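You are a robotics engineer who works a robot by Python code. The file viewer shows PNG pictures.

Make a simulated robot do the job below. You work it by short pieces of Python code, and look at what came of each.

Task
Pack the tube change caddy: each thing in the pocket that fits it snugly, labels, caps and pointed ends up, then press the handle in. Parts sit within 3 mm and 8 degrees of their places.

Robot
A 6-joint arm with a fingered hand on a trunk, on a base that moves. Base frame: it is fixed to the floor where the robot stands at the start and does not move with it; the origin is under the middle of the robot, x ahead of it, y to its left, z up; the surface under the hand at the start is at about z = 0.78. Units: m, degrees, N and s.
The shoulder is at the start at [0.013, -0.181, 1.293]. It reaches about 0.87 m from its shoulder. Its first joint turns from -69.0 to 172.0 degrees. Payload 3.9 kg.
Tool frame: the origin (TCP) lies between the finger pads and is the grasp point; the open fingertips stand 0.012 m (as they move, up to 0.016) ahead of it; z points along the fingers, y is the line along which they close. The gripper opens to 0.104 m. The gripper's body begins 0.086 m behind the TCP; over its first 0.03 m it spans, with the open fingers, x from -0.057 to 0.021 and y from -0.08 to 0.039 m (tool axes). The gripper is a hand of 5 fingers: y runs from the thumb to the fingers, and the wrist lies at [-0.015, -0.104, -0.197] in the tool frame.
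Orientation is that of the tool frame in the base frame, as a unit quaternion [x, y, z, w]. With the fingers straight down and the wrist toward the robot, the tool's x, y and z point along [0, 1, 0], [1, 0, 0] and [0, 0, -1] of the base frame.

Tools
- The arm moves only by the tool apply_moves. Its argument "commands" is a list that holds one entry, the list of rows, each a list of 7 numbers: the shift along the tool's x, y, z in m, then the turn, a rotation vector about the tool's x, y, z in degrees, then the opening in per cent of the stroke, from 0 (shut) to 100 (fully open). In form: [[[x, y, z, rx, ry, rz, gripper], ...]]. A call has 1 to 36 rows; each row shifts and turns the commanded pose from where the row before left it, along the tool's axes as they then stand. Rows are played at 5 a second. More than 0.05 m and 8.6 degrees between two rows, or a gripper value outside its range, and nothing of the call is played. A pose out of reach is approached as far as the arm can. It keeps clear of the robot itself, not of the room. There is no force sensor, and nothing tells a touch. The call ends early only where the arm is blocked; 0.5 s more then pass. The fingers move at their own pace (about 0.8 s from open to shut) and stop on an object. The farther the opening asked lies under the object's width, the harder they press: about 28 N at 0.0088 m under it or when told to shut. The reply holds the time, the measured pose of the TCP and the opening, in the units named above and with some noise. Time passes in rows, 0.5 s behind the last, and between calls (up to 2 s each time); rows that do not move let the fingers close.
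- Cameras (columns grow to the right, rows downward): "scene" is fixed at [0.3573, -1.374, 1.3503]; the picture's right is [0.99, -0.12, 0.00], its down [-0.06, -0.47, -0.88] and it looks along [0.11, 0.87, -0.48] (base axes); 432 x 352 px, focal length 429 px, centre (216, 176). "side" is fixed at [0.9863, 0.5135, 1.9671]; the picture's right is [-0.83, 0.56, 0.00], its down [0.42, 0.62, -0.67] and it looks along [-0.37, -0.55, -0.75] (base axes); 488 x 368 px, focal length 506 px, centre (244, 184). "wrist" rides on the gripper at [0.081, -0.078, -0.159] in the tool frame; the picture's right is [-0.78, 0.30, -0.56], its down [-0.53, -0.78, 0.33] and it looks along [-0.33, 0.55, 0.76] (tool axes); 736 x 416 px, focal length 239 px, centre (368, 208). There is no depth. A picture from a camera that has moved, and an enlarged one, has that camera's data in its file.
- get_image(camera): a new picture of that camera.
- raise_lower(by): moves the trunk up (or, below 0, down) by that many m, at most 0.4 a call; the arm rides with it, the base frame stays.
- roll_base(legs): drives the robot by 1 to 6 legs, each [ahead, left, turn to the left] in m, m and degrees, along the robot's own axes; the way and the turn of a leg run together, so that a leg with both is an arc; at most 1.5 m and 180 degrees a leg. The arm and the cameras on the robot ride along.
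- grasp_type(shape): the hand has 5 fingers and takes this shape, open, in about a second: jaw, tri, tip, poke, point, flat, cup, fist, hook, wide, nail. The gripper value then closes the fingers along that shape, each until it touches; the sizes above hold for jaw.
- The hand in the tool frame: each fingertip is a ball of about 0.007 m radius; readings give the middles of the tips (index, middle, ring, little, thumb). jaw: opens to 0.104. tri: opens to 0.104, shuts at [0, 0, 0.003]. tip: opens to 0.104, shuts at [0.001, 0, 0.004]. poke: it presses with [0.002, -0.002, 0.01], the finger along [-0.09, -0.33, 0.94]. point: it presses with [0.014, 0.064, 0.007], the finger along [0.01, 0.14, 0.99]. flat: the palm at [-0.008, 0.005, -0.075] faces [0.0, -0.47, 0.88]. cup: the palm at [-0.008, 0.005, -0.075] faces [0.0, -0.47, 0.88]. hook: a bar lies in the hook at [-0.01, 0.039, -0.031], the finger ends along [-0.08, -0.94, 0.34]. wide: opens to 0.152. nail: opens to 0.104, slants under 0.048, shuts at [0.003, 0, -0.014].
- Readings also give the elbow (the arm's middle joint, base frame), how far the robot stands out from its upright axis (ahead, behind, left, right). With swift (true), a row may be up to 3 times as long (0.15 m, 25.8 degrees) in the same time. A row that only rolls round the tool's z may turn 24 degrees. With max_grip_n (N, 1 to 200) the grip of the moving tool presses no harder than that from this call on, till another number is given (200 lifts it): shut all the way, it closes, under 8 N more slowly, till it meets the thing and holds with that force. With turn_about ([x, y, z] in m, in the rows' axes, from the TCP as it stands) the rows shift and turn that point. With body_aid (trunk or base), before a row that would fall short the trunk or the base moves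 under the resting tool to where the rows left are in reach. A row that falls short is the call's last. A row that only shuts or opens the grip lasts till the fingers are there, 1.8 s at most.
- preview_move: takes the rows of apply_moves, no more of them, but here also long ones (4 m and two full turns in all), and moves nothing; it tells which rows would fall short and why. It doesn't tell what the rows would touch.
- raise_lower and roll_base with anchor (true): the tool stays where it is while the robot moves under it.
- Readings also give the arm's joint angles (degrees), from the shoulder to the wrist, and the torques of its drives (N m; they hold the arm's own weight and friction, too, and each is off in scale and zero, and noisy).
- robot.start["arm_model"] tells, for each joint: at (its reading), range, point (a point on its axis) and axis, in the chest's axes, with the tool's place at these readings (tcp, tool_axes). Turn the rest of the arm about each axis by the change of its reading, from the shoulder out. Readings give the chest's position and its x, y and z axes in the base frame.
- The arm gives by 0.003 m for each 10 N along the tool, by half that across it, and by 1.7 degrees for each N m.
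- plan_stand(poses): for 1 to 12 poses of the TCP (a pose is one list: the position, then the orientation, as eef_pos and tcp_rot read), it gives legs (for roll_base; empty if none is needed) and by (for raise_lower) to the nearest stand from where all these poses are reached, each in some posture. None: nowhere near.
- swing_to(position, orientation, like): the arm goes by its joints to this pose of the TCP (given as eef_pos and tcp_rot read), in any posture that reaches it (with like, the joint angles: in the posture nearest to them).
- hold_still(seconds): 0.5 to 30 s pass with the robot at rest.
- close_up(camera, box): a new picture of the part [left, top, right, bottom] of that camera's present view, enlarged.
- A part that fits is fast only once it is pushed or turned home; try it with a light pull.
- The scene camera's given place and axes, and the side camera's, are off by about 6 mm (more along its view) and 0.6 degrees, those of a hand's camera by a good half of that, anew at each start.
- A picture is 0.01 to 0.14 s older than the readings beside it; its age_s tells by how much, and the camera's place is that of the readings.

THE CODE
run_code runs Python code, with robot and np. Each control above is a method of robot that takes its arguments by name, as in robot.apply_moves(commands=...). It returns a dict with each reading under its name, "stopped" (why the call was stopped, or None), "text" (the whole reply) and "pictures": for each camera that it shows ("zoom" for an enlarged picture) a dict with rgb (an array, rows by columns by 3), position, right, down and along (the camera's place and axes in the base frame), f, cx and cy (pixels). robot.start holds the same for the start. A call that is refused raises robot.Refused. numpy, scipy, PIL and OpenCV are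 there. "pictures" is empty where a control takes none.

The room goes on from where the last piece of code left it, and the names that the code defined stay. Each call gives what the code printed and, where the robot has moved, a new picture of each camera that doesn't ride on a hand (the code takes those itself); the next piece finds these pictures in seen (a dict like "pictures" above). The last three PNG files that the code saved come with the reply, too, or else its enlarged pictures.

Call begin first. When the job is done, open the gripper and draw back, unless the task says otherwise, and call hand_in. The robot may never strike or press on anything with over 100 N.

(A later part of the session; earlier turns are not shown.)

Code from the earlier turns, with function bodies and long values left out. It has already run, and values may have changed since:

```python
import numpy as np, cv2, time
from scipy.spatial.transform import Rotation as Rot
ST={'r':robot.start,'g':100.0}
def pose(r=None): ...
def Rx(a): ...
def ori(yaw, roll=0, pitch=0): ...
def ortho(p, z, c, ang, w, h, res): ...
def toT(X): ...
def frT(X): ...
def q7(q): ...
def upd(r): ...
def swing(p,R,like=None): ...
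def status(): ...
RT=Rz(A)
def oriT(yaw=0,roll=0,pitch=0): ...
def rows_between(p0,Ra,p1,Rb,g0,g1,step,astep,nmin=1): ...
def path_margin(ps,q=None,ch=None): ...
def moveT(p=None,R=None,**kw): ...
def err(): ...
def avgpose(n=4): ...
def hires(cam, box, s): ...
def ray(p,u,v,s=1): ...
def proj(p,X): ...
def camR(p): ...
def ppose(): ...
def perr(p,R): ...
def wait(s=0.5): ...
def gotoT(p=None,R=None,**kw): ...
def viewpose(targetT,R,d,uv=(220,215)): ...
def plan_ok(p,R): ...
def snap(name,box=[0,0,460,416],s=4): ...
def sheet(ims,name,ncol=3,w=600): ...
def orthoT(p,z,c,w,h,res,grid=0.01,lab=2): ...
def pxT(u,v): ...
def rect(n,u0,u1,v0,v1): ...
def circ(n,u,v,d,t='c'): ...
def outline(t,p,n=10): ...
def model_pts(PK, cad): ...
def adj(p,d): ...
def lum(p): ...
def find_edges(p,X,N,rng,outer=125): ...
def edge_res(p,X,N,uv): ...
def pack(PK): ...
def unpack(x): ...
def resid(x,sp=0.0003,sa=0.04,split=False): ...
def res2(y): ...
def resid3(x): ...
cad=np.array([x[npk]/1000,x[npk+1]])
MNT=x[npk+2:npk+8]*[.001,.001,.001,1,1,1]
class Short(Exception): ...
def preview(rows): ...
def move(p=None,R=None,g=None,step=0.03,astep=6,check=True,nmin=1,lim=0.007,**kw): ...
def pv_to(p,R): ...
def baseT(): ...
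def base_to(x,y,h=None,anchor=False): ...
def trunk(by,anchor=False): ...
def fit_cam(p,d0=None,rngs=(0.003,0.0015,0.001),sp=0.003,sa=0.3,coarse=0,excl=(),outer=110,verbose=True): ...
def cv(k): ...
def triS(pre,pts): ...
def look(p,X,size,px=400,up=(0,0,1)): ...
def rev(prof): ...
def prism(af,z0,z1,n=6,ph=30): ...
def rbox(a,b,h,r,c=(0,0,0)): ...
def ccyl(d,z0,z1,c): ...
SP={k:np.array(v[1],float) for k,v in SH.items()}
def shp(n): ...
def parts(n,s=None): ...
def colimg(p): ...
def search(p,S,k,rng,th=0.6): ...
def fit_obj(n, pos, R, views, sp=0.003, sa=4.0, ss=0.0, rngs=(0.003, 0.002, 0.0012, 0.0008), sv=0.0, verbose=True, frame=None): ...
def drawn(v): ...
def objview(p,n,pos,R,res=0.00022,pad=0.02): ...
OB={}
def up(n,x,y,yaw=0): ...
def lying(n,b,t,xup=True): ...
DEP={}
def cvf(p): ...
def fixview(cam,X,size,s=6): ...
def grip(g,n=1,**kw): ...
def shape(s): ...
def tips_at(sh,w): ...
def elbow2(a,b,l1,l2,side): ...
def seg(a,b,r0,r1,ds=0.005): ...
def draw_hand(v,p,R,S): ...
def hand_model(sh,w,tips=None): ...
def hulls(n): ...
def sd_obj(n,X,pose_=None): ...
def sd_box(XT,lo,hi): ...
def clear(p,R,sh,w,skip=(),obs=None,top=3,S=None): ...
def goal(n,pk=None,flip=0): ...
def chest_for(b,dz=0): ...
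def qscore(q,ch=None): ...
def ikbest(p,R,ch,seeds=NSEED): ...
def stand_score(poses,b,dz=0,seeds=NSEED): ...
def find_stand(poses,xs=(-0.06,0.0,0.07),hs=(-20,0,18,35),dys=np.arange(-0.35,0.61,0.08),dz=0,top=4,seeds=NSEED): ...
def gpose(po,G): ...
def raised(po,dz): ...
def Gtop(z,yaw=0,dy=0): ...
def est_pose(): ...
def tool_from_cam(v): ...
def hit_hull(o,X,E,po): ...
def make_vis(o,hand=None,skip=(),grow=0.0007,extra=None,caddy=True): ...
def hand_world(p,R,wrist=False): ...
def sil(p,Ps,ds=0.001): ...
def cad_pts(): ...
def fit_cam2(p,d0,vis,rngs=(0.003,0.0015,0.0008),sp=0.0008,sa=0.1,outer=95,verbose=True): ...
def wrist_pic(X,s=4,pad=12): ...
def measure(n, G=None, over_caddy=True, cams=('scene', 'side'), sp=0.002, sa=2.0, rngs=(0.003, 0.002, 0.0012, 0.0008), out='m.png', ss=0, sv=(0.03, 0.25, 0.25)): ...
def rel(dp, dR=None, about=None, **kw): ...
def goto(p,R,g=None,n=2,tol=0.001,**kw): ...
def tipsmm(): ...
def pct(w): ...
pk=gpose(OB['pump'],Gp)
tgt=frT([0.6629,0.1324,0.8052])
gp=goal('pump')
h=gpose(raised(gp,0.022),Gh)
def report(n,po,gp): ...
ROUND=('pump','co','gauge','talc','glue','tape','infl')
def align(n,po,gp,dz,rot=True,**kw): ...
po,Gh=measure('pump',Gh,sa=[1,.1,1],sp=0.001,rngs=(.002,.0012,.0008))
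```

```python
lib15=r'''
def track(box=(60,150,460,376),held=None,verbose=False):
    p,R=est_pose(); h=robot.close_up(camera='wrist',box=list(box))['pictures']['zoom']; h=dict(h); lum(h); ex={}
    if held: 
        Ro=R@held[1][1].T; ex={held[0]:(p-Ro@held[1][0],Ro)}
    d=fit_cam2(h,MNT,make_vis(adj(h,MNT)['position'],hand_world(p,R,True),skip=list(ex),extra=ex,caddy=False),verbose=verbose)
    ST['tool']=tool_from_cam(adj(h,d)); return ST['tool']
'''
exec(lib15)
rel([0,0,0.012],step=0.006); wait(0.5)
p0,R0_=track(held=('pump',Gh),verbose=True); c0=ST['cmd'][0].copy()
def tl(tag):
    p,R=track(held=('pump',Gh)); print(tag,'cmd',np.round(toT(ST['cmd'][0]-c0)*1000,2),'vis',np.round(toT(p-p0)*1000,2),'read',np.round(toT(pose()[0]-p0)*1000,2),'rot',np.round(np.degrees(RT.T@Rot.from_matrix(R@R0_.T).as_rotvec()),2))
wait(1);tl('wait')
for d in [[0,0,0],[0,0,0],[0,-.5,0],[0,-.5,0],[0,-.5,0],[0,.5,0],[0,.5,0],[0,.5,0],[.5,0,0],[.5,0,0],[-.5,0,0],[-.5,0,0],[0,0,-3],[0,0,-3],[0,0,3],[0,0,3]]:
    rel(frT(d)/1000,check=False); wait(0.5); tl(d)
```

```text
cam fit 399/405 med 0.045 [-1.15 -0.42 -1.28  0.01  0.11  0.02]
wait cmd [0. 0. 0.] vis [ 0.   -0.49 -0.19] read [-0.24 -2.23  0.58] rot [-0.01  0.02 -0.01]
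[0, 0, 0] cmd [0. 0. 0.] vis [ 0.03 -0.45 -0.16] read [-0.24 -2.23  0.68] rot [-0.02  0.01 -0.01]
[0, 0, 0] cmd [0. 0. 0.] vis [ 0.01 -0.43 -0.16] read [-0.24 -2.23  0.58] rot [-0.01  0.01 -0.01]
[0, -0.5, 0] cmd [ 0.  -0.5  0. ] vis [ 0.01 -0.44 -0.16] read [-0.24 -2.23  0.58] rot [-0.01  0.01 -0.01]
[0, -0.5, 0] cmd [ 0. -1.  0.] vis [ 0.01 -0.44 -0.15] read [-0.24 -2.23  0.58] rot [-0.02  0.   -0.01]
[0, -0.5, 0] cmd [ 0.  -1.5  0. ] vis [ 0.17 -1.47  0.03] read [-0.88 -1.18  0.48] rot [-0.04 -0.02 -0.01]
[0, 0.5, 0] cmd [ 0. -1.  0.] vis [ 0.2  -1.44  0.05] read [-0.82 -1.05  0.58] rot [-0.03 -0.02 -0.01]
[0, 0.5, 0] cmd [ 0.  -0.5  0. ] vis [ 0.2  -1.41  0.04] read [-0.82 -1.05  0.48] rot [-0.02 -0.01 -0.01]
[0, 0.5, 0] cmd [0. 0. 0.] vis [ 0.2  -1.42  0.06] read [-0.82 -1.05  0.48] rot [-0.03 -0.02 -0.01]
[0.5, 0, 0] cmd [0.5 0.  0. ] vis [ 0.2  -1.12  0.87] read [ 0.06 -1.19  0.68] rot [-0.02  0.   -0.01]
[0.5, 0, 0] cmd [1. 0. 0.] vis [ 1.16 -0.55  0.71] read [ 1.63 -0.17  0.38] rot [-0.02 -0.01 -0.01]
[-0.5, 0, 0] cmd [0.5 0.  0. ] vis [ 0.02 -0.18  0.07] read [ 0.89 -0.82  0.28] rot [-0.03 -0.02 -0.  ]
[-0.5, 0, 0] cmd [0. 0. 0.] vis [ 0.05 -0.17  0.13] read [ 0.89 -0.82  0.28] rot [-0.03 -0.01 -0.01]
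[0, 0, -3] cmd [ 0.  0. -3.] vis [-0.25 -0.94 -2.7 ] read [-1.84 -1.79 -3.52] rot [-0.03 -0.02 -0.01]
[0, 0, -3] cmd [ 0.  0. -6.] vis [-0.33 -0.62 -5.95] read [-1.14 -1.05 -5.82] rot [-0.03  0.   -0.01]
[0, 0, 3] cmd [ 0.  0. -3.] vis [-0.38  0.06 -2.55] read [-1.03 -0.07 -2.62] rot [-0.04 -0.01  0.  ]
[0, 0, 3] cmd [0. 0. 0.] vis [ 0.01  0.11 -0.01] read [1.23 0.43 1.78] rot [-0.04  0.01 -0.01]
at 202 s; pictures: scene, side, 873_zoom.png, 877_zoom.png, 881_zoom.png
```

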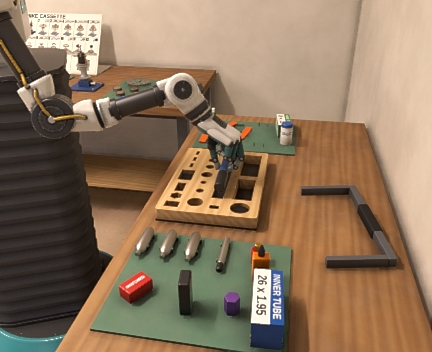

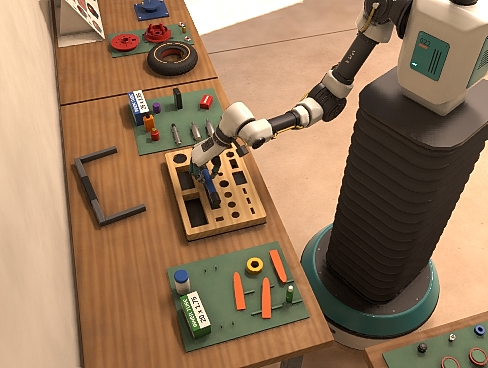

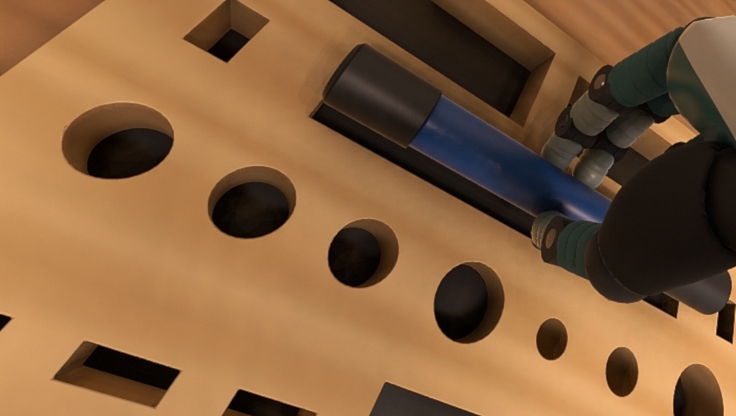

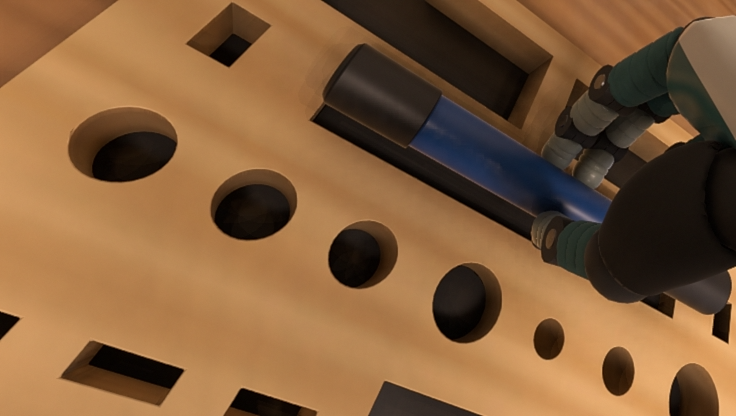

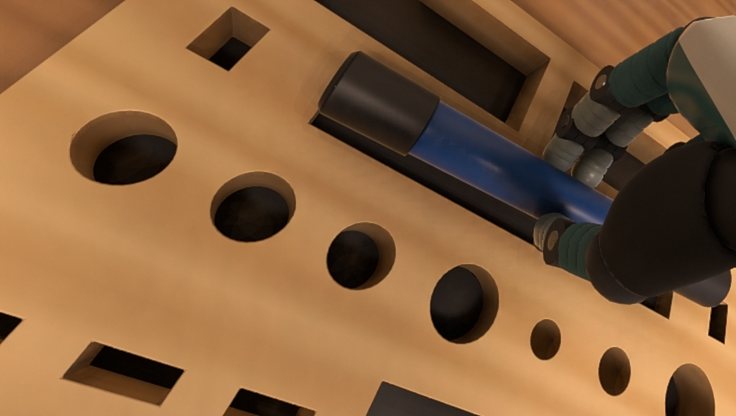

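```python
lib16=r'''
def held_pose(G):
    p,R=ST['tool']; Ro=R@G[1].T; return p-Ro@G[0],Ro
def obj_err(n,po,gp):
    d=toT(po[0]-gp[0])*1000
    if shp(n) in ROUND: a=np.degrees(RT.T@np.cross(gp[1][:,2],po[1][:,2]))
    else: a=np.degrees(RT.T@Rot.from_matrix(po[1]@gp[1].T).as_rotvec())
    return d,a
def servo(n,G,gp,dz,tol=0.4,atol=0.3,ztol=0.9,it=6,box=(60,150,460,376),verbose=True):
    for i in range(it+1):
        wait(1.0); track(box,held=(n,G)); po=held_pose(G); d,a=obj_err(n,po,gp)
        if verbose: print('  servo',np.round(d,2),np.round(a,2))
        if (np.linalg.norm(d[:2])<tol and abs(d[2]-dz*1000)<ztol and np.linalg.norm(a)<atol) or i==it: break
        g2=(gp[0]+frT([d[0],d[1],0])/1000*(0.25 if np.linalg.norm(d[:2])<1.5 else 0),gp[1])
        align(n,po,g2,dz if abs(d[2]-dz*1000)>ztol*0.6 else d[2]/1000,rot=np.linalg.norm(a)>atol*0.6,check=False)
    return po
def clean():
    import glob,os
    for f in glob.glob('*_zoom.png'): os.remove(f)
'''
exec(lib16)
po=servo('pump',Gh,gp,0.0145)
rel([0,0,-0.005],step=0.002); po=servo('pump',Gh,gp,0.0095,it=2,tol=0.6)
d,a=obj_err('pump',po,gp); rel([0,0,0.004-d[2]/1000],step=0.002)
po,Gh2=measure('pump',Gh,sa=[1,.1,1],sp=0.001,rngs=(.002,.0012,.0008)); report('pump',po,gp); print(Gh2[0]*1000,tipsmm())
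```

```text
servo [ 1.23  1.75 26.01] [-0.21 -0.   -0.12]
  servo [-0.41 -0.57 13.59] [-0.21 -0.   -0.11]
  servo [-1.09 -0.83 15.38] [0.32 0.   0.38]
  servo [ 0.65 -0.53 14.37] [-0.15 -0.   -0.12]
  servo [-0.49 -0.26 14.88] [-0.14 -0.   -0.12]
  servo [ 0.43  0.53 14.53] [-0.14 -0.   -0.11]
  servo [ 0.46  0.47 14.54] [-0.14 -0.   -0.11]
  servo [-0.44  0.6   9.57] [-0.14 -0.   -0.11]
  servo [0.67 0.05 9.39] [-0.12 -0.   -0.12]
  servo [0.66 0.09 9.4 ] [-0.12 -0.   -0.11]
  cam fit 414/414 med 0.034 [-0.73 -0.02 -0.54 -0.01  0.03 -0.08]
pump d [-0.82  0.45 -0.69 -0.06  0.    0.63] sd [0.12 0.06 0.23 0.11 0.1  0.04] inl ['100/138', '100/121', '149/172']  [-0.   -0.   -0.23  0.03 -0.07 -0.03]
pump origin off [-1.08 -0.05  3.23] far end off [ 0.66 -0.04  3.76] rot [-0.15  0.16  0.5 ]
[ 7.6344 -2.7616 99.5296] [[9.0, 13.4, 4.0], [-8.4, 13.5, 3.2], [-24.5, -3.3, -65.1], [-37.0, -4.4, -70.6], [-0.4, -18.6, 2.8]]
at 218 s; pictures: scene, side, m.png
```

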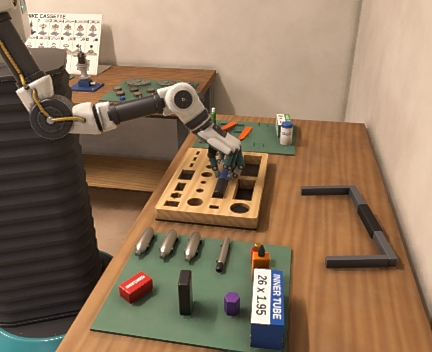

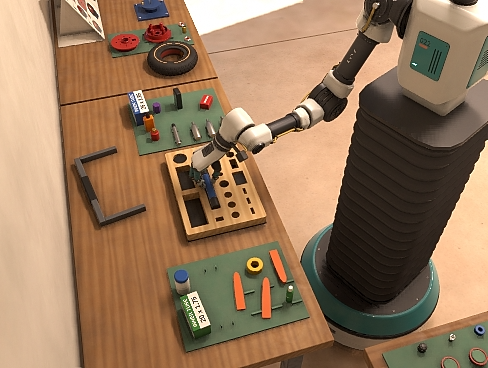

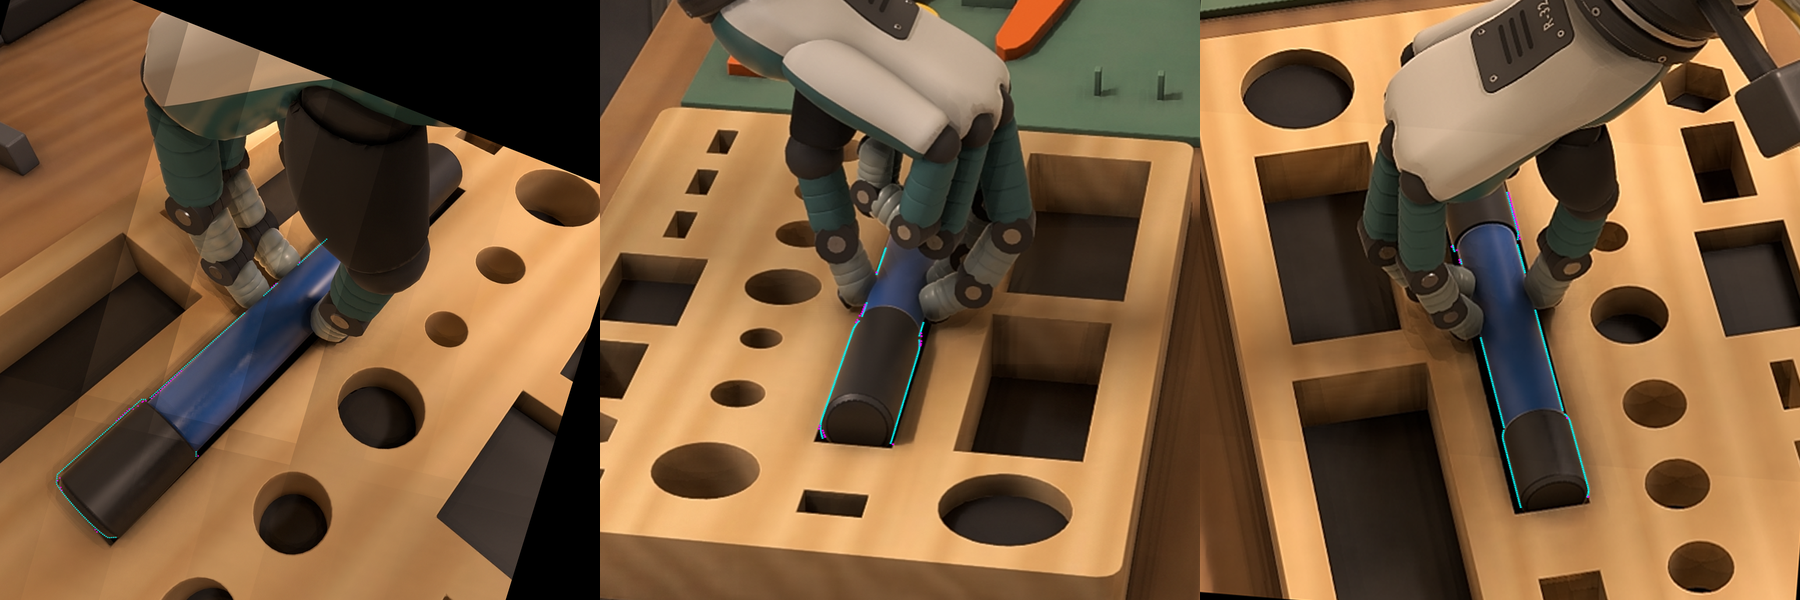

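```python
def release(w0,w1,n=6):
    rows=[[0,0,0,0,0,0,pct(w)] for w in np.linspace(w0,w1,n)]+[[0,0,0,0,0,0,pct(w1)]]*2
    ST['g']=pct(w1); return upd(robot.apply_moves(commands=[rows]))
release(0.016,0.030); print(ST['r']['gripper_width'])
rel([0,0,0.08],step=0.015)
OB['pump']=gp
po,_=measure('pump',None,sa=[1,.1,1],sp=0.001,rngs=(.002,.0012,.0008)); report('pump',po,gp); OB['pump']=po
```

```text
0.0277
  cam fit 553/553 med 0.031 [-1.68  0.42  0.34  0.04  0.08 -0.07]
pump d [ 1.3   0.39  0.12 -0.04  0.   -0.03] sd [0.08 0.07 0.2  0.08 0.1  0.02] inl ['140/152', '87/145', '164/176']  [ 0.01  0.01  0.37 -0.09 -0.32 -0.22]
pump origin off [1.35 0.39 0.06] far end off [1.23 0.39 0.19] rot [-0.04  0.   -0.03]
at 223 s; pictures: scene, side, m.png
```

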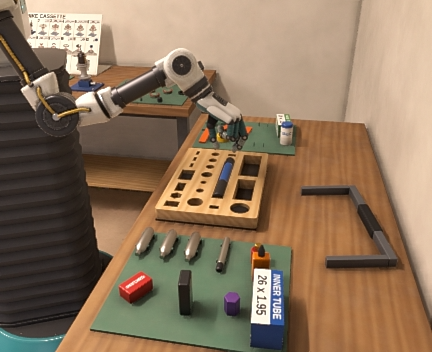

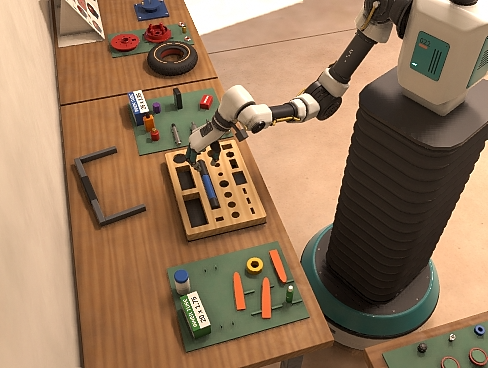

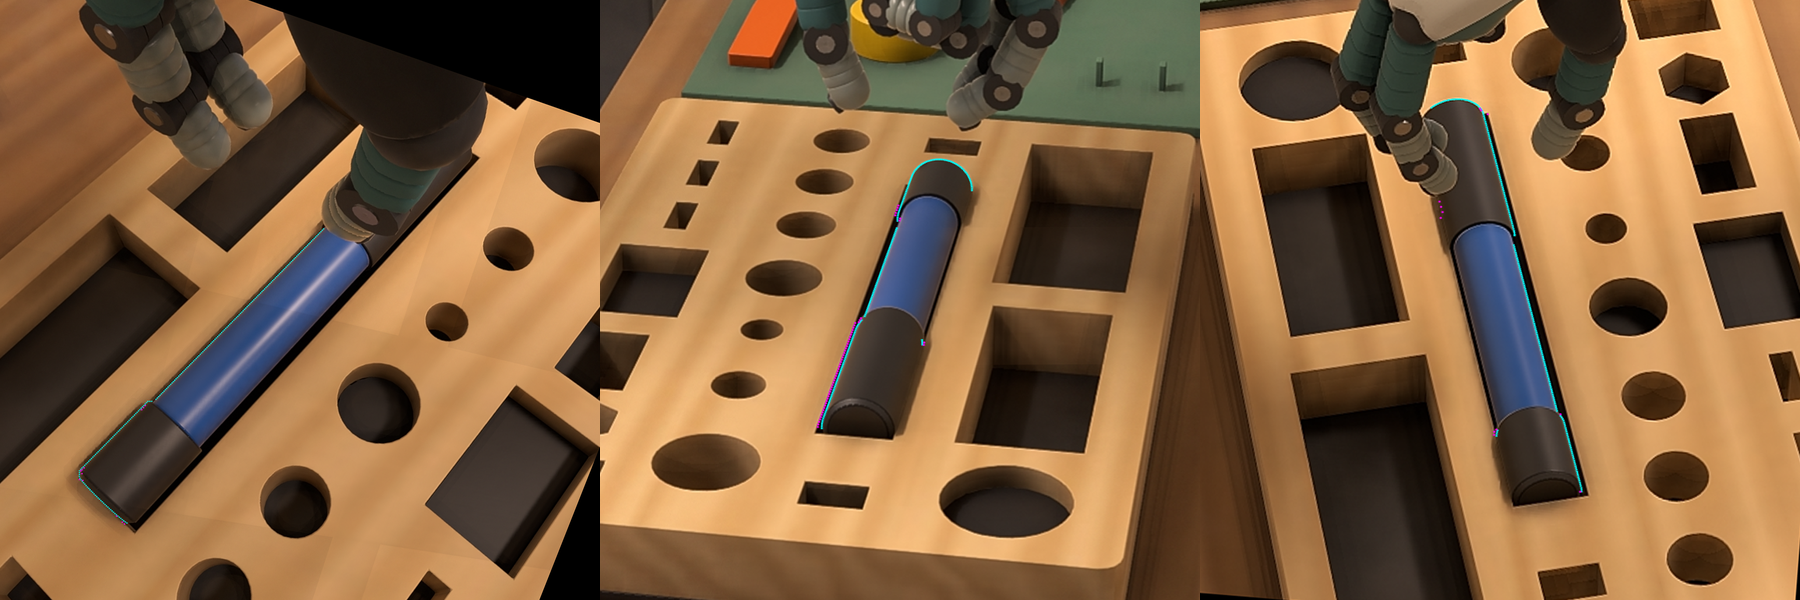

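```python
G=Gtop(0.041)
pk=gpose(OB['tubeS'],G); pl=gpose(goal('tubeS'),G)
for o in find_stand([raised(pk,0.1),pk],top=3): print(o)
for o in find_stand([raised(pl,0.1),pl],top=3): print(o)
OB['tape']=(OB['tape'][0],RT.copy())
for yaw in [0,20,40,60,80]:
    G=Gtop(0.0185,yaw); print(yaw,clear(*gpose(OB['tape'],G),'tri',0.053,skip=['tape']))
pk=gpose(OB['tape'],Gtop(0.0185,20))
for o in find_stand([raised(pk,0.1),pk],top=3): print(o)
```

```text
(np.float64(18.5), (0.07, 0.05, 35), [[36, 0, 74, -17, -76, 27], [33, 0, 59, -19, -59, 33]])
(17.1, (0.07, -0.01, 35), [[42, -6, 61, -24, -71, 32], [41, -5, 44, -27, -54, 40]])
(np.float64(6.6), (0.0, 0.05, 35), [[48, 4, 51, -14, -65, 28], [52, 4, 24, -19, -43, 36]])
(41.8, (-0.06, -0.15, 35), [[20, 36, 84, 16, -73, 32], [20, 30, 69, 11, -58, 30]])
(np.float64(41.5), (0.0, 0.01, 18), [[23, 34, 84, 24, -72, 15], [22, 28, 70, 20, -56, 10]])
(np.float64(36.0), (0.0, 0.05, 18), [[22, 39, 82, 30, -68, 13], [22, 33, 67, 26, -54, 7]])
0 [(5.9, 'levA', 't4'), (5.9, 'levC', 't0'), (7.3, 'matL', 't1')]
20 [(5.0, 'levC', 't1'), (7.3, 'matL', 't1'), (8.4, 'levA', 't4')]
40 [(6.6, 'levC', 't1'), (7.3, 'matL', 't1'), (12.3, 'table', 't1')]
60 [(7.3, 'matL', 't1'), (12.3, 'table', 't1'), (12.7, 'levC', 't1')]
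80 [(3.5, 'levB', 't0'), (7.3, 'matL', 't1'), (12.3, 'table', 't1')]
(np.float64(15.0), (-0.06, 0.05, 35), [[15, 13, 101, 3, -80, 16], [12, 11, 87, 1, -62, 16]])
(8.7, (-0.06, -0.19, 35), [[40, -14, 60, -26, -66, 24], [40, -12, 39, -29, -47, 34]])
(np.float64(8.3), (-0.06, -0.11, 35), [[31, -8, 78, -18, -73, 17], [29, -7, 62, -19, -55, 22]])
at 223 s; pictures: none, as the robot has not moved
```

```python
lib17=r'''
def carry(z=0.95):
    p,R=ST['cmd']
    if p[2]<z: rel([0,0,z-p[2]],step=0.025)
def approach(n,G,sh,w,dz=0.04,hi=0.10):
    pk=gpose(OB[n],G); print('clear',clear(*pk,sh,w,skip=[n]))
    if ST.get('shape')!=sh: shape(sh)
    p,R=ST['cmd']; move(np.r_[pk[0][:2],max(p[2],pk[0][2]+hi)],pk[1],g=pct(w))
    goto(*raised(pk,dz),tol=0.0015)
    return pk
def descend(pk,stop=0.012):
    # averaged readings set the offset between commanded and true
    es=[]
    for dz in [stop+0.01,stop,stop*0.5]:
        move(*raised(pk,dz),step=0.01,check=False); wait(0.5); es.append(est_pose()[0]-ST['cmd'][0])
    e=np.mean(es,0); move(pk[0]-e,pk[1],step=0.004,check=False); wait(0.5)
    print('at pick, off',np.round(toT(est_pose()[0]-pk[0])*1000,1),'corr',np.round(toT(e)*1000,1))
def close(f):
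    grip(0,max_grip_n=f); wait(0.5); print('w',ST['r']['gripper_width'],tipsmm())
def hover(n,G,gp,dz,hi=0.09):
    h=gpose(raised(gp,dz),G); p,R=ST['cmd']
    move(np.r_[h[0][:2],max(p[2],h[0][2]+0.03)],h[1]); move(*h,step=0.015)
'''
exec(lib17)
carry(0.95); moveT([0.62,-0.1,0.95],oriT(5)); base_to(0.06,0.04,35); status()
G=Gtop(0.040); pk=approach('tubeS',G,'tri',0.056); descend(pk); close(14)
rel([0,0,0.03],step=0.008)
po,Gh=measure('tubeS',G,over_caddy=False,sa=3); print(Gh[0]*1000,np.degrees(Rot.from_matrix(G[1].T@Gh[1]).as_rotvec()),tipsmm())
```

```text
t 228.5 T-pos [0.6878 0.187  0.9535] w 0.0296 q [ 33.5  -3.2  83.8 -15.3 -81.7  18.6] base [0.0691, 0.0177, 17.3] trunk [-0.396, 0.061]
clear [(25.7, 'talc', 'f3'), (28.8, 'matL', 't1'), (33.8, 'table', 't1')]
at pick, off [-0.7  0.4 -0.1] corr [-0.1  0.8  0.5]
w 0.0396 [[8.9, 27.7, 3.6], [-9.6, 27.0, 2.8], [-25.8, -7.0, -63.6], [-35.9, -7.0, -69.7], [-0.5, -26.1, 2.7]]
tubeS d [ 0.83 -1.7  -2.08 -0.15 -0.41  0.44] sd [0.35 0.38 0.29 0.09 0.08 0.05] inl ['195/198', '116/121', '159/164']  [ 0.17  0.25  1.05  3.   -1.03  0.36]
[-0.4843  1.7184 42.0947] [0.3875 0.1966 0.4358] [[8.9, 27.7, 3.6], [-8.1, 26.7, 3.6], [-24.8, -6.1, -65.0], [-36.9, -4.0, -71.1], [-0.5, -26.1, 2.7]]
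at 242 s; pictures: scene, side, m.png
```

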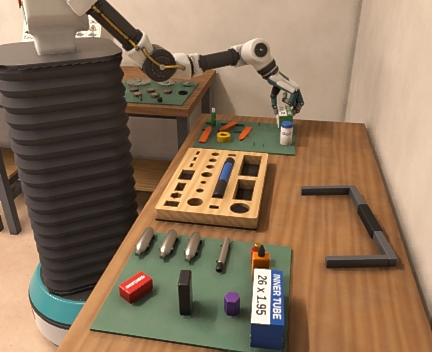

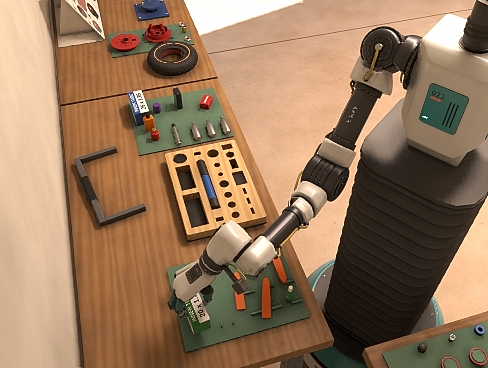

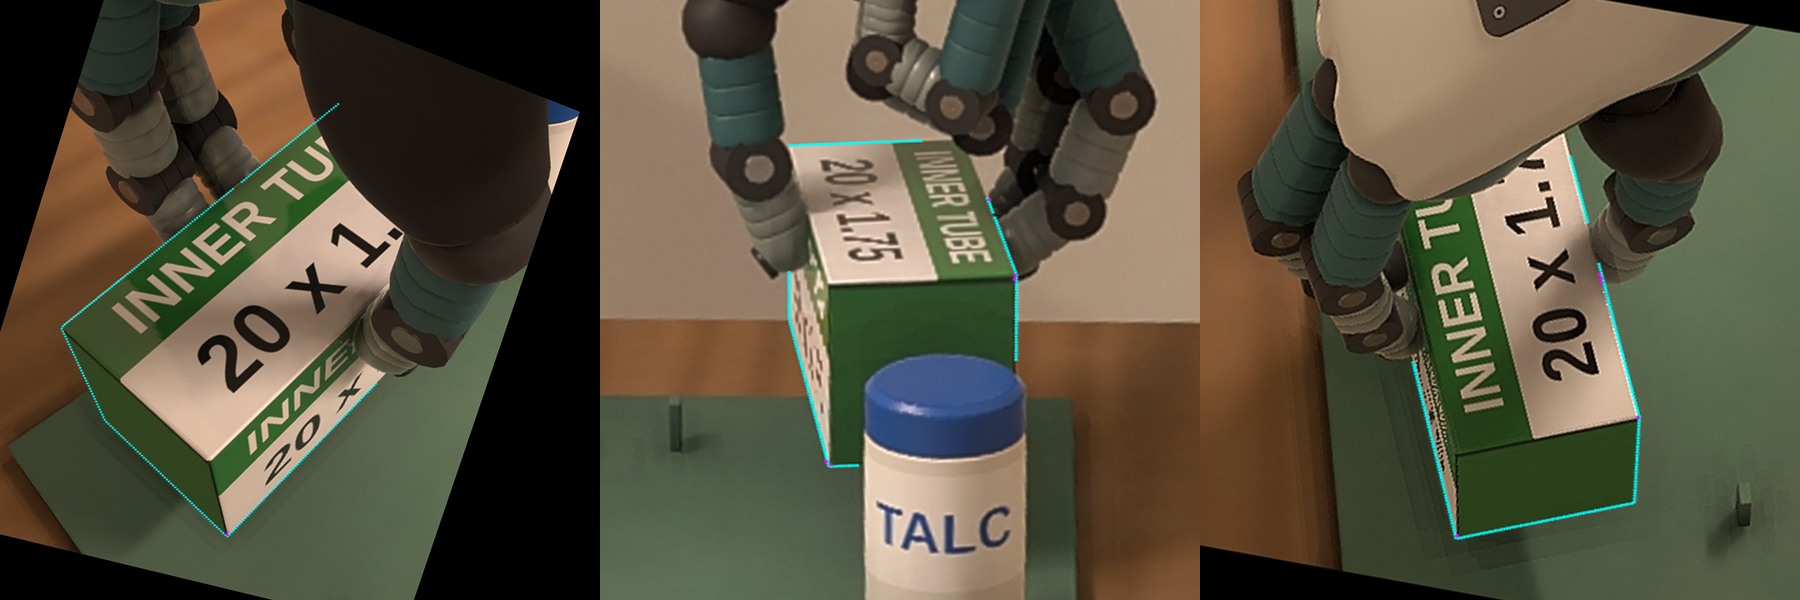

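```python
carry(0.95); moveT([0.68,0.1,0.95],oriT(5)); base_to(-0.02,-0.14,30)
n='tubeS'; gp=goal(n); hover(n,Gh,gp,DEP[n]+0.008); status()
po,Gh=measure(n,Gh,ss=[.3,.3,.3]); report(n,po,gp); print(Gh[0]*1000,tipsmm())
po=servo(n,Gh,gp,DEP[n]+0.002)
```

```text
t 251.1 T-pos [ 0.6565 -0.2776  0.8654] w 0.0378 q [ 16.6  27.1  84.    9.  -68.   29.5] base [-0.0636, -0.1217, 12.2] trunk [-0.396, 0.061]
  cam fit 191/192 med 0.035 [-0.55  0.3  -0.81 -0.07 -0.04 -0.02]
tubeS d [-0.4   0.52  1.11  1.45  0.22 -0.49] sd [0.09 0.1  0.21 0.1  0.08 0.04] inl ['192/198', '172/175', '209/211'] ('s', array([43.8, 99.7, 45.7])) [-0.   -0.01 -0.15  0.19  0.2   0.21]
tubeS origin off [-1.66  2.52 36.14] far end off [-1.49  1.43 36.12] rot [ 1.36  0.22 -0.68]
[-0.1689  1.6558 40.9513] [[8.9, 27.7, 3.6], [-9.8, 26.6, 4.7], [-25.5, -4.4, -65.1], [-36.9, -4.0, -71.1], [-0.5, -26.1, 2.7]]
  servo [-1.67  2.53 36.12] [ 1.38  0.15 -0.65]
  servo [-0.15  0.25 30.37] [ 0.12 -0.    0.16]
at 254 s; pictures: scene, side, m.png
```

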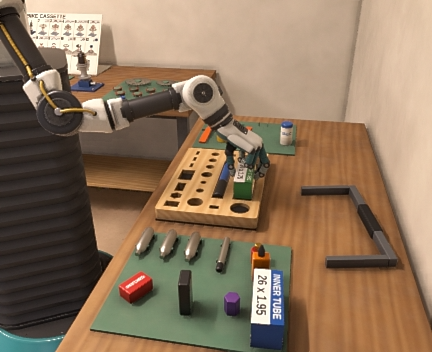

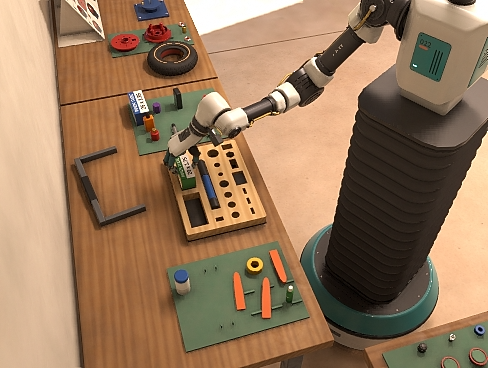

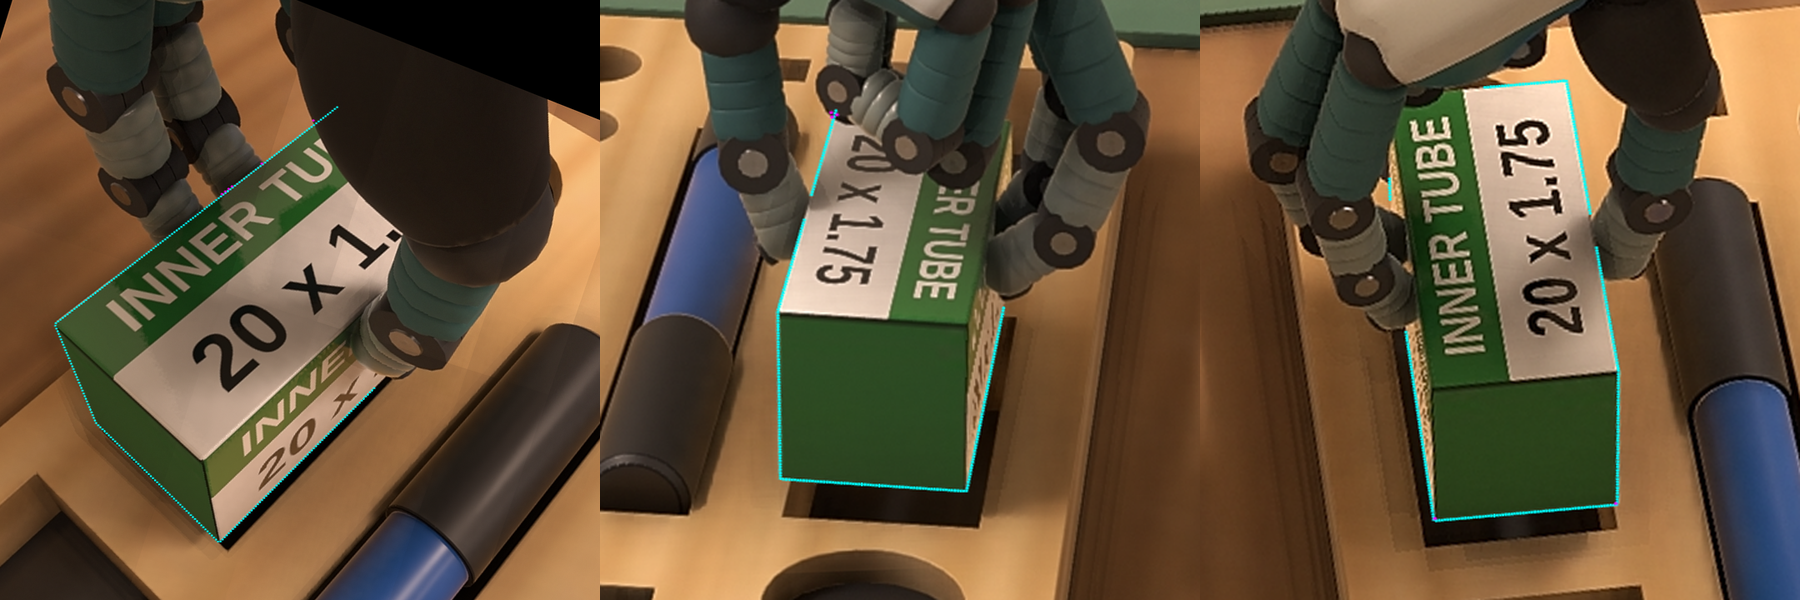

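```python
lib18=r'''
def gdiff(G0,G1):
    # how the thing moved in the hand: shift of its origin in the tool frame (mm), turn (deg)
    a=-G0[1].T@G0[0]; b=-G1[1].T@G1[0]
    return (b-a)*1000,np.degrees(Rot.from_matrix(G1[1].T@G0[1]).as_rotvec())
def insert(n,G,gp,po,first=0.005,end=0.0003,sa=[1.5,1.5,1.5],**kw):
    dep=cad[0]-gp[0][2]; z=po[0][2]-gp[0][2]
    rel([0,0,dep-first-z],step=0.002,check=False)
    po,G2=measure(n,G,sp=0.0015,sa=sa,rngs=(.003,.002,.0012,.0008),**kw); d,a=obj_err(n,po,gp); s,t=gdiff(G,G2)
    print(' entered',np.round(d,2),np.round(a,2),'slip',np.round(s,2),np.round(t,2))
    if d[2]>(dep-0.0025)*1000 or np.linalg.norm(d[:2])>2.0: raise Short('did not enter')
    align(n,po,gp,end,step=0.003,check=False,rot=np.linalg.norm(a)>0.7)
    po,G3=measure(n,G2,sp=0.001,sa=sa,rngs=(.002,.0012,.0008),**kw); d,a=obj_err(n,po,gp); s,t=gdiff(G2,G3)
    print(' down',np.round(d,2),np.round(a,2),'slip',np.round(s,2),np.round(t,2),'w',ST['r']['gripper_width'])
    return po,G3
def verify(n,gp,**kw):
    OB[n]=gp; po,_=measure(n,None,sa=kw.pop('sa',2),sp=0.001,rngs=(.003,.002,.0012,.0008),**kw); report(n,po,gp); OB[n]=po; DONE[n]=gp
'''
exec(lib18); DONE={'pump':goal('pump')}
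SP['tubeS']=np.array([43.9,99.8,45.8])
po,Gh=insert(n,Gh,gp,po)
```

```text
cam fit 155/155 med 0.026 [-0.72 -0.46  0.65 -0.08  0.01  0.06]
tubeS d [-0.27 -0.17 -0.19 -0.28  0.05 -0.16] sd [0.13 0.09 0.19 0.16 0.16 0.05] inl ['96/96', '76/80', '104/105']  [-0.   -0.   -0.13  0.14  0.14  0.07]
 entered [ 1.09  0.15 21.4 ] [-0.13  0.22 -0.01] slip [-0.27 -0.29  0.2 ] [ 0.05 -0.28  0.17]
  cam fit 129/131 med 0.026 [-0.68 -0.44 -0.54 -0.04 -0.01  0.01]
tubeS d [ 0.01 -0.51  0.21 -0.37  0.45  0.89] sd [0.18 0.12 0.21 0.15 0.45 0.05] inl ['82/84', '59/65', '85/88']  [-0.   -0.   -0.06  0.08  0.08  0.03]
 down [-0.15 -0.44  1.4 ] [-0.49  0.61  0.84] slip [-0.66 -0.17 -0.2 ] [ 0.43 -0.37 -0.9 ] w 0.0384
at 258 s; pictures: scene, side, m.png
```

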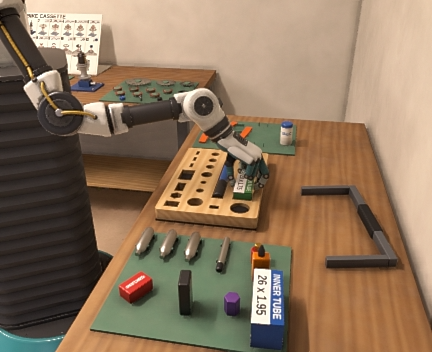

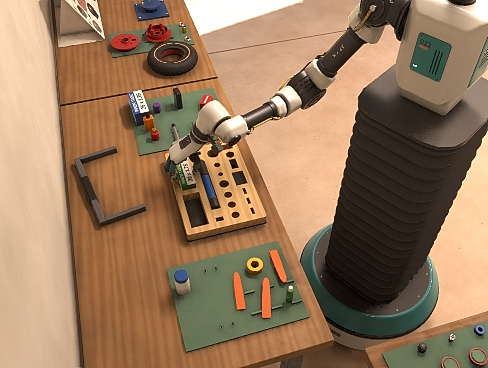

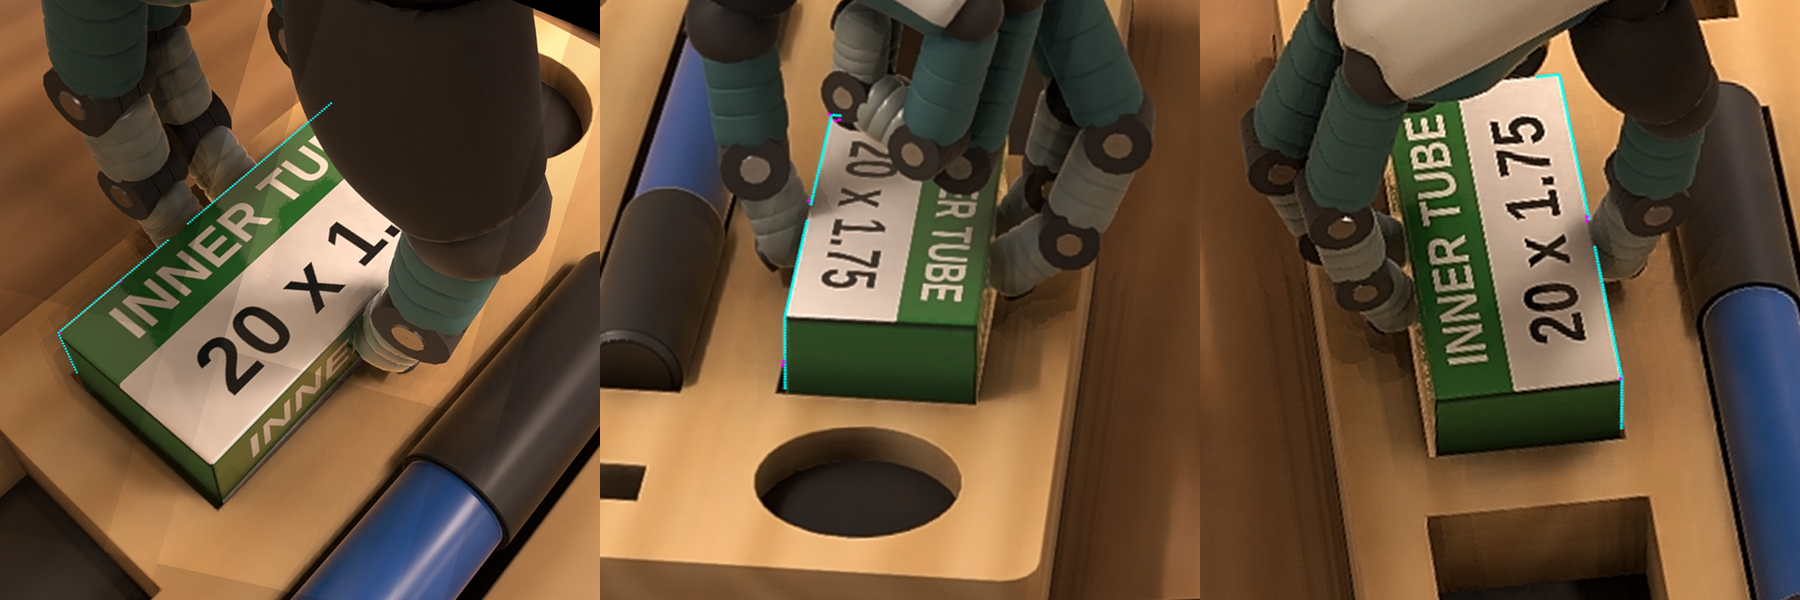

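```python
release(0.038,0.050); rel([0,0,0.07],step=0.012)
verify(n,gp,out='a.png')
carry(0.95); moveT([0.62,-0.17,0.95],oriT(20)); base_to(-0.05,0.03,33); status()
n='tape'; G=Gtop(0.0185,30); pk=approach(n,G,'tri',0.053); descend(pk); close(10)
rel([0,0,0.03],step=0.008)
po,Gh=measure(n,G,over_caddy=False,sa=[4,4,.1]); print(gdiff(G,Gh),tipsmm())
```

```text
cam fit 212/212 med 0.040 [-0.77 -0.74  0.55 -0.03  0.02 -0.12]
tubeS d [ 0.33 -0.29 -0.42  0.28  0.06  0.8 ] sd [0.1  0.12 0.17 0.13 0.22 0.04] inl ['125/127', '115/123', '123/131']  [ 0.   -0.    0.01  0.06  0.01  0.15]
tubeS origin off [ 0.31 -0.18 -0.42] far end off [ 0.36 -0.4  -0.42] rot [0.28 0.06 0.8 ]
t 267.1 T-pos [0.5908 0.0352 0.948 ] w 0.0499 q [ 22.4  18.   98.8  11.3 -83.7  11.3] base [-0.0369, 0.0417, 15.9] trunk [-0.396, 0.061]
clear [(5.0, 'levC', 't1'), (7.3, 'matL', 't1'), (9.5, 'levA', 't4')]
at pick, off [-0.6  0.  -0.4] corr [ 0.2 -1.  -0. ]
w 0.0355 [[9.0, 24.9, 4.0], [-9.8, 26.2, 4.6], [-24.4, -6.0, -63.9], [-36.1, -6.0, -68.7], [-0.1, -26.6, 3.5]]
tape d [ 0.49 -0.4  -0.14  0.4   0.69 -0.  ] sd [0.36 0.42 0.35 0.19 0.29 0.1 ] inl ['88/89', '92/94', '58/59']  [-0.27 -0.1  -0.3   0.33  0.1  -0.52]
(array([-0.4755,  0.1597,  0.1415]), array([ 0.4022,  0.6921, -0.0045])) [[8.3, 23.4, 3.9], [-9.8, 26.2, 4.6], [-24.8, -4.9, -65.2], [-37.2, -5.7, -70.2], [-0.1, -26.6, 3.5]]
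at 280 s; pictures: scene, side, a.png, m.png
```

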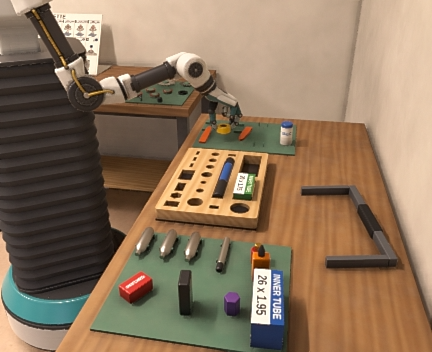

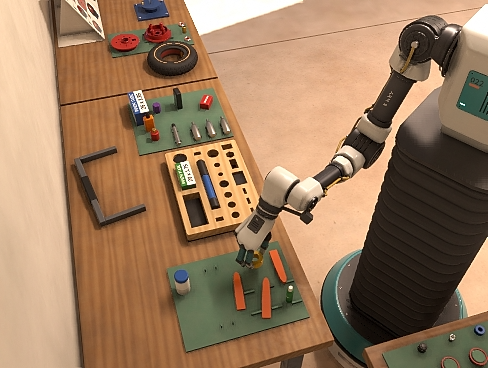

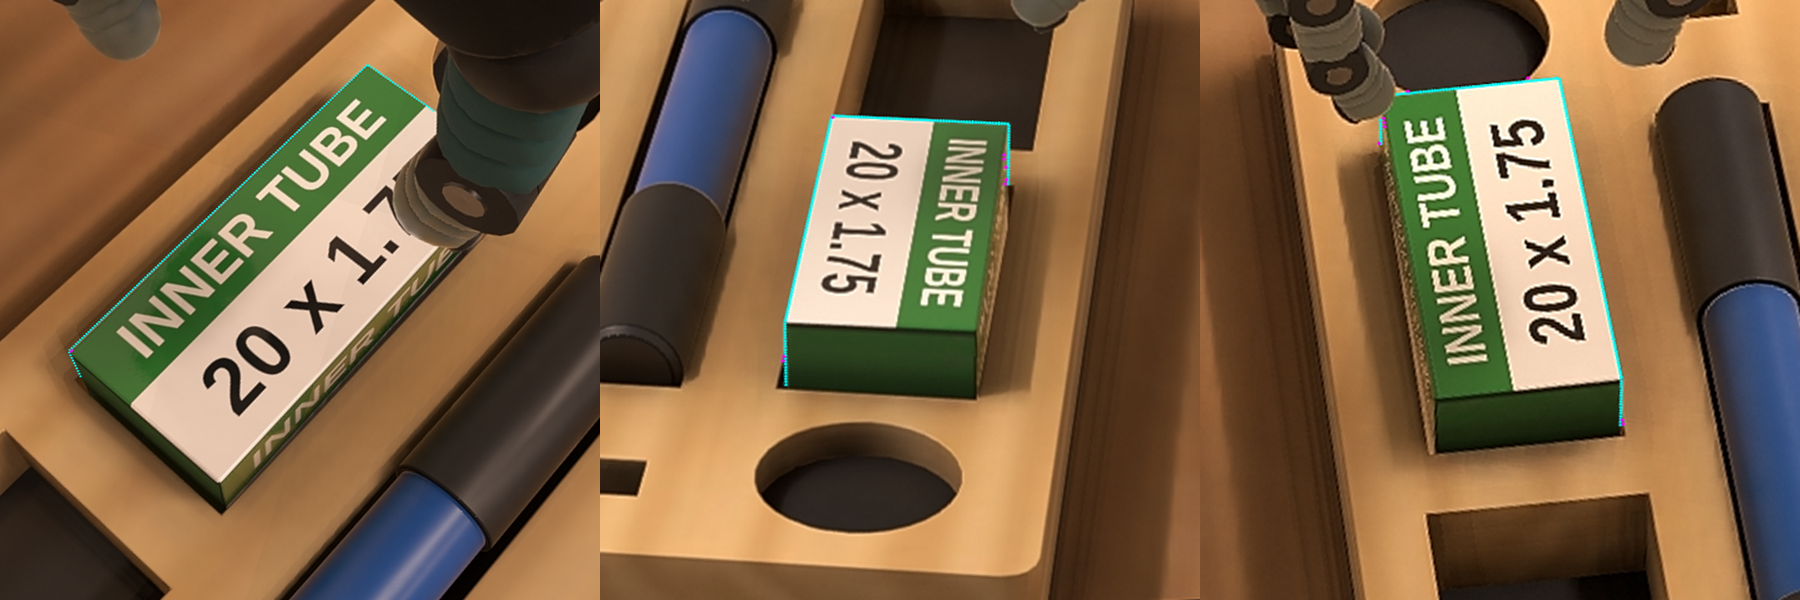

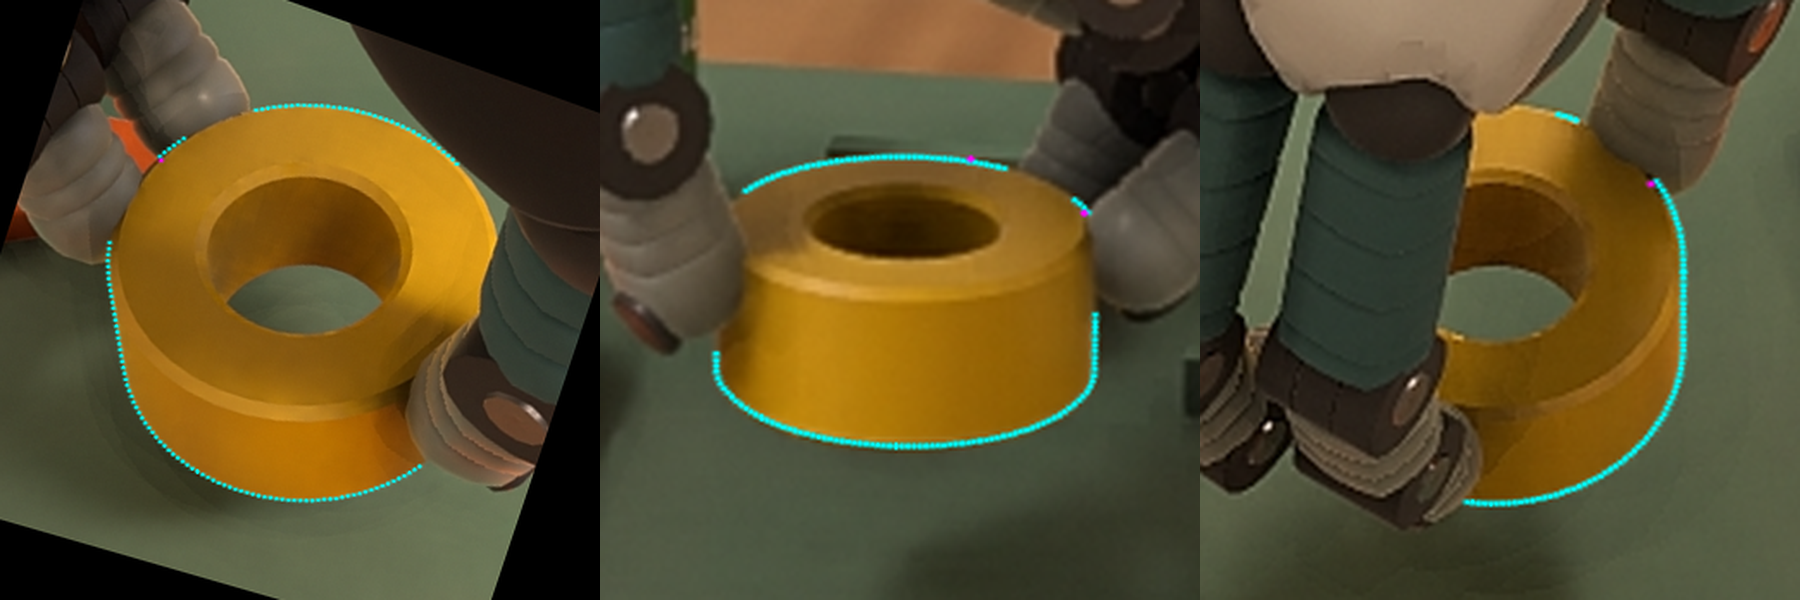

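```python
for k in DEP:
    if DEP[k]>0.027: DEP[k]=0.028
carry(0.95); moveT([0.6,0.03,0.95],oriT(5)); base_to(-0.02,-0.22,30)
gp=goal(n,flip=-30); hover(n,Gh,gp,DEP[n]+0.012); status()
po,Gh=measure(n,Gh,sa=[2,2,.1]); report(n,po,gp); print(Gh[0]*1000,tipsmm())
po=servo(n,Gh,gp,DEP[n]+0.002,atol=0.6)
po,Gh=insert(n,Gh,gp,po,first=0.004,end=0.0028,sa=[1.5,1.5,.1])
```

```text
t 289.3 T-pos [ 0.6584 -0.3674  0.845 ] w 0.036 q [ 15.8  27.1  80.4   8.3 -63.2  28.5] base [-0.0919, -0.2003, 12.6] trunk [-0.396, 0.061]
  cam fit 112/112 med 0.034 [-0.56  0.45  0.91 -0.02  0.02  0.08]
tape d [-0.12 -0.21 -0.42 -0.54  0.01 -0.  ] sd [0.1  0.09 0.17 0.26 0.34 0.1 ] inl ['84/88', '66/75', '104/104']  [-0.   -0.   -0.05 -0.06  0.08  0.02]
tape origin off [ 0.28 -1.4  19.39] far end off [ 0.24 -1.2  19.39] rot [-0.6  -0.1   0.03]
[-0.5611  0.6204 19.0632] [[8.3, 23.4, 3.9], [-9.8, 26.2, 4.6], [-24.8, -4.9, -65.2], [-37.2, -5.7, -70.2], [-0.1, -26.6, 3.5]]
  servo [ 0.28 -1.33 19.28] [-0.59 -0.1   0.  ]
  servo [-0.07  0.16 11.84] [-0.05  0.11  0.  ]
  cam fit 97/97 med 0.033 [-0.87  0.25 -0.15 -0.04 -0.04  0.06]
tape d [-0.26 -0.13  0.22  0.38  0.05  0.  ] sd [0.19 0.17 0.19 0.74 0.93 0.1 ] inl ['37/42', '19/20', '45/50']  [-0.   -0.   -0.09  0.1   0.09  0.01]
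 entered [0.08 0.33 7.01] [0.4  0.09 0.  ] slip [-0.06 -0.27 -0.22] [0.05 0.38 0.  ]
Traceback (most recent call last):
  File "code49", line 8, in <module>
    po,Gh=insert(n,Gh,gp,po,first=0.004,end=0.0028,sa=[1.5,1.5,.1])
          ~~~~~~^^^^^^^^^^^^^^^^^^^^^^^^^^^^^^^^^^^^^^^^^^^^^^^^^^^
Short: did not enter
at 294 s; pictures: scene, side, m.png
```

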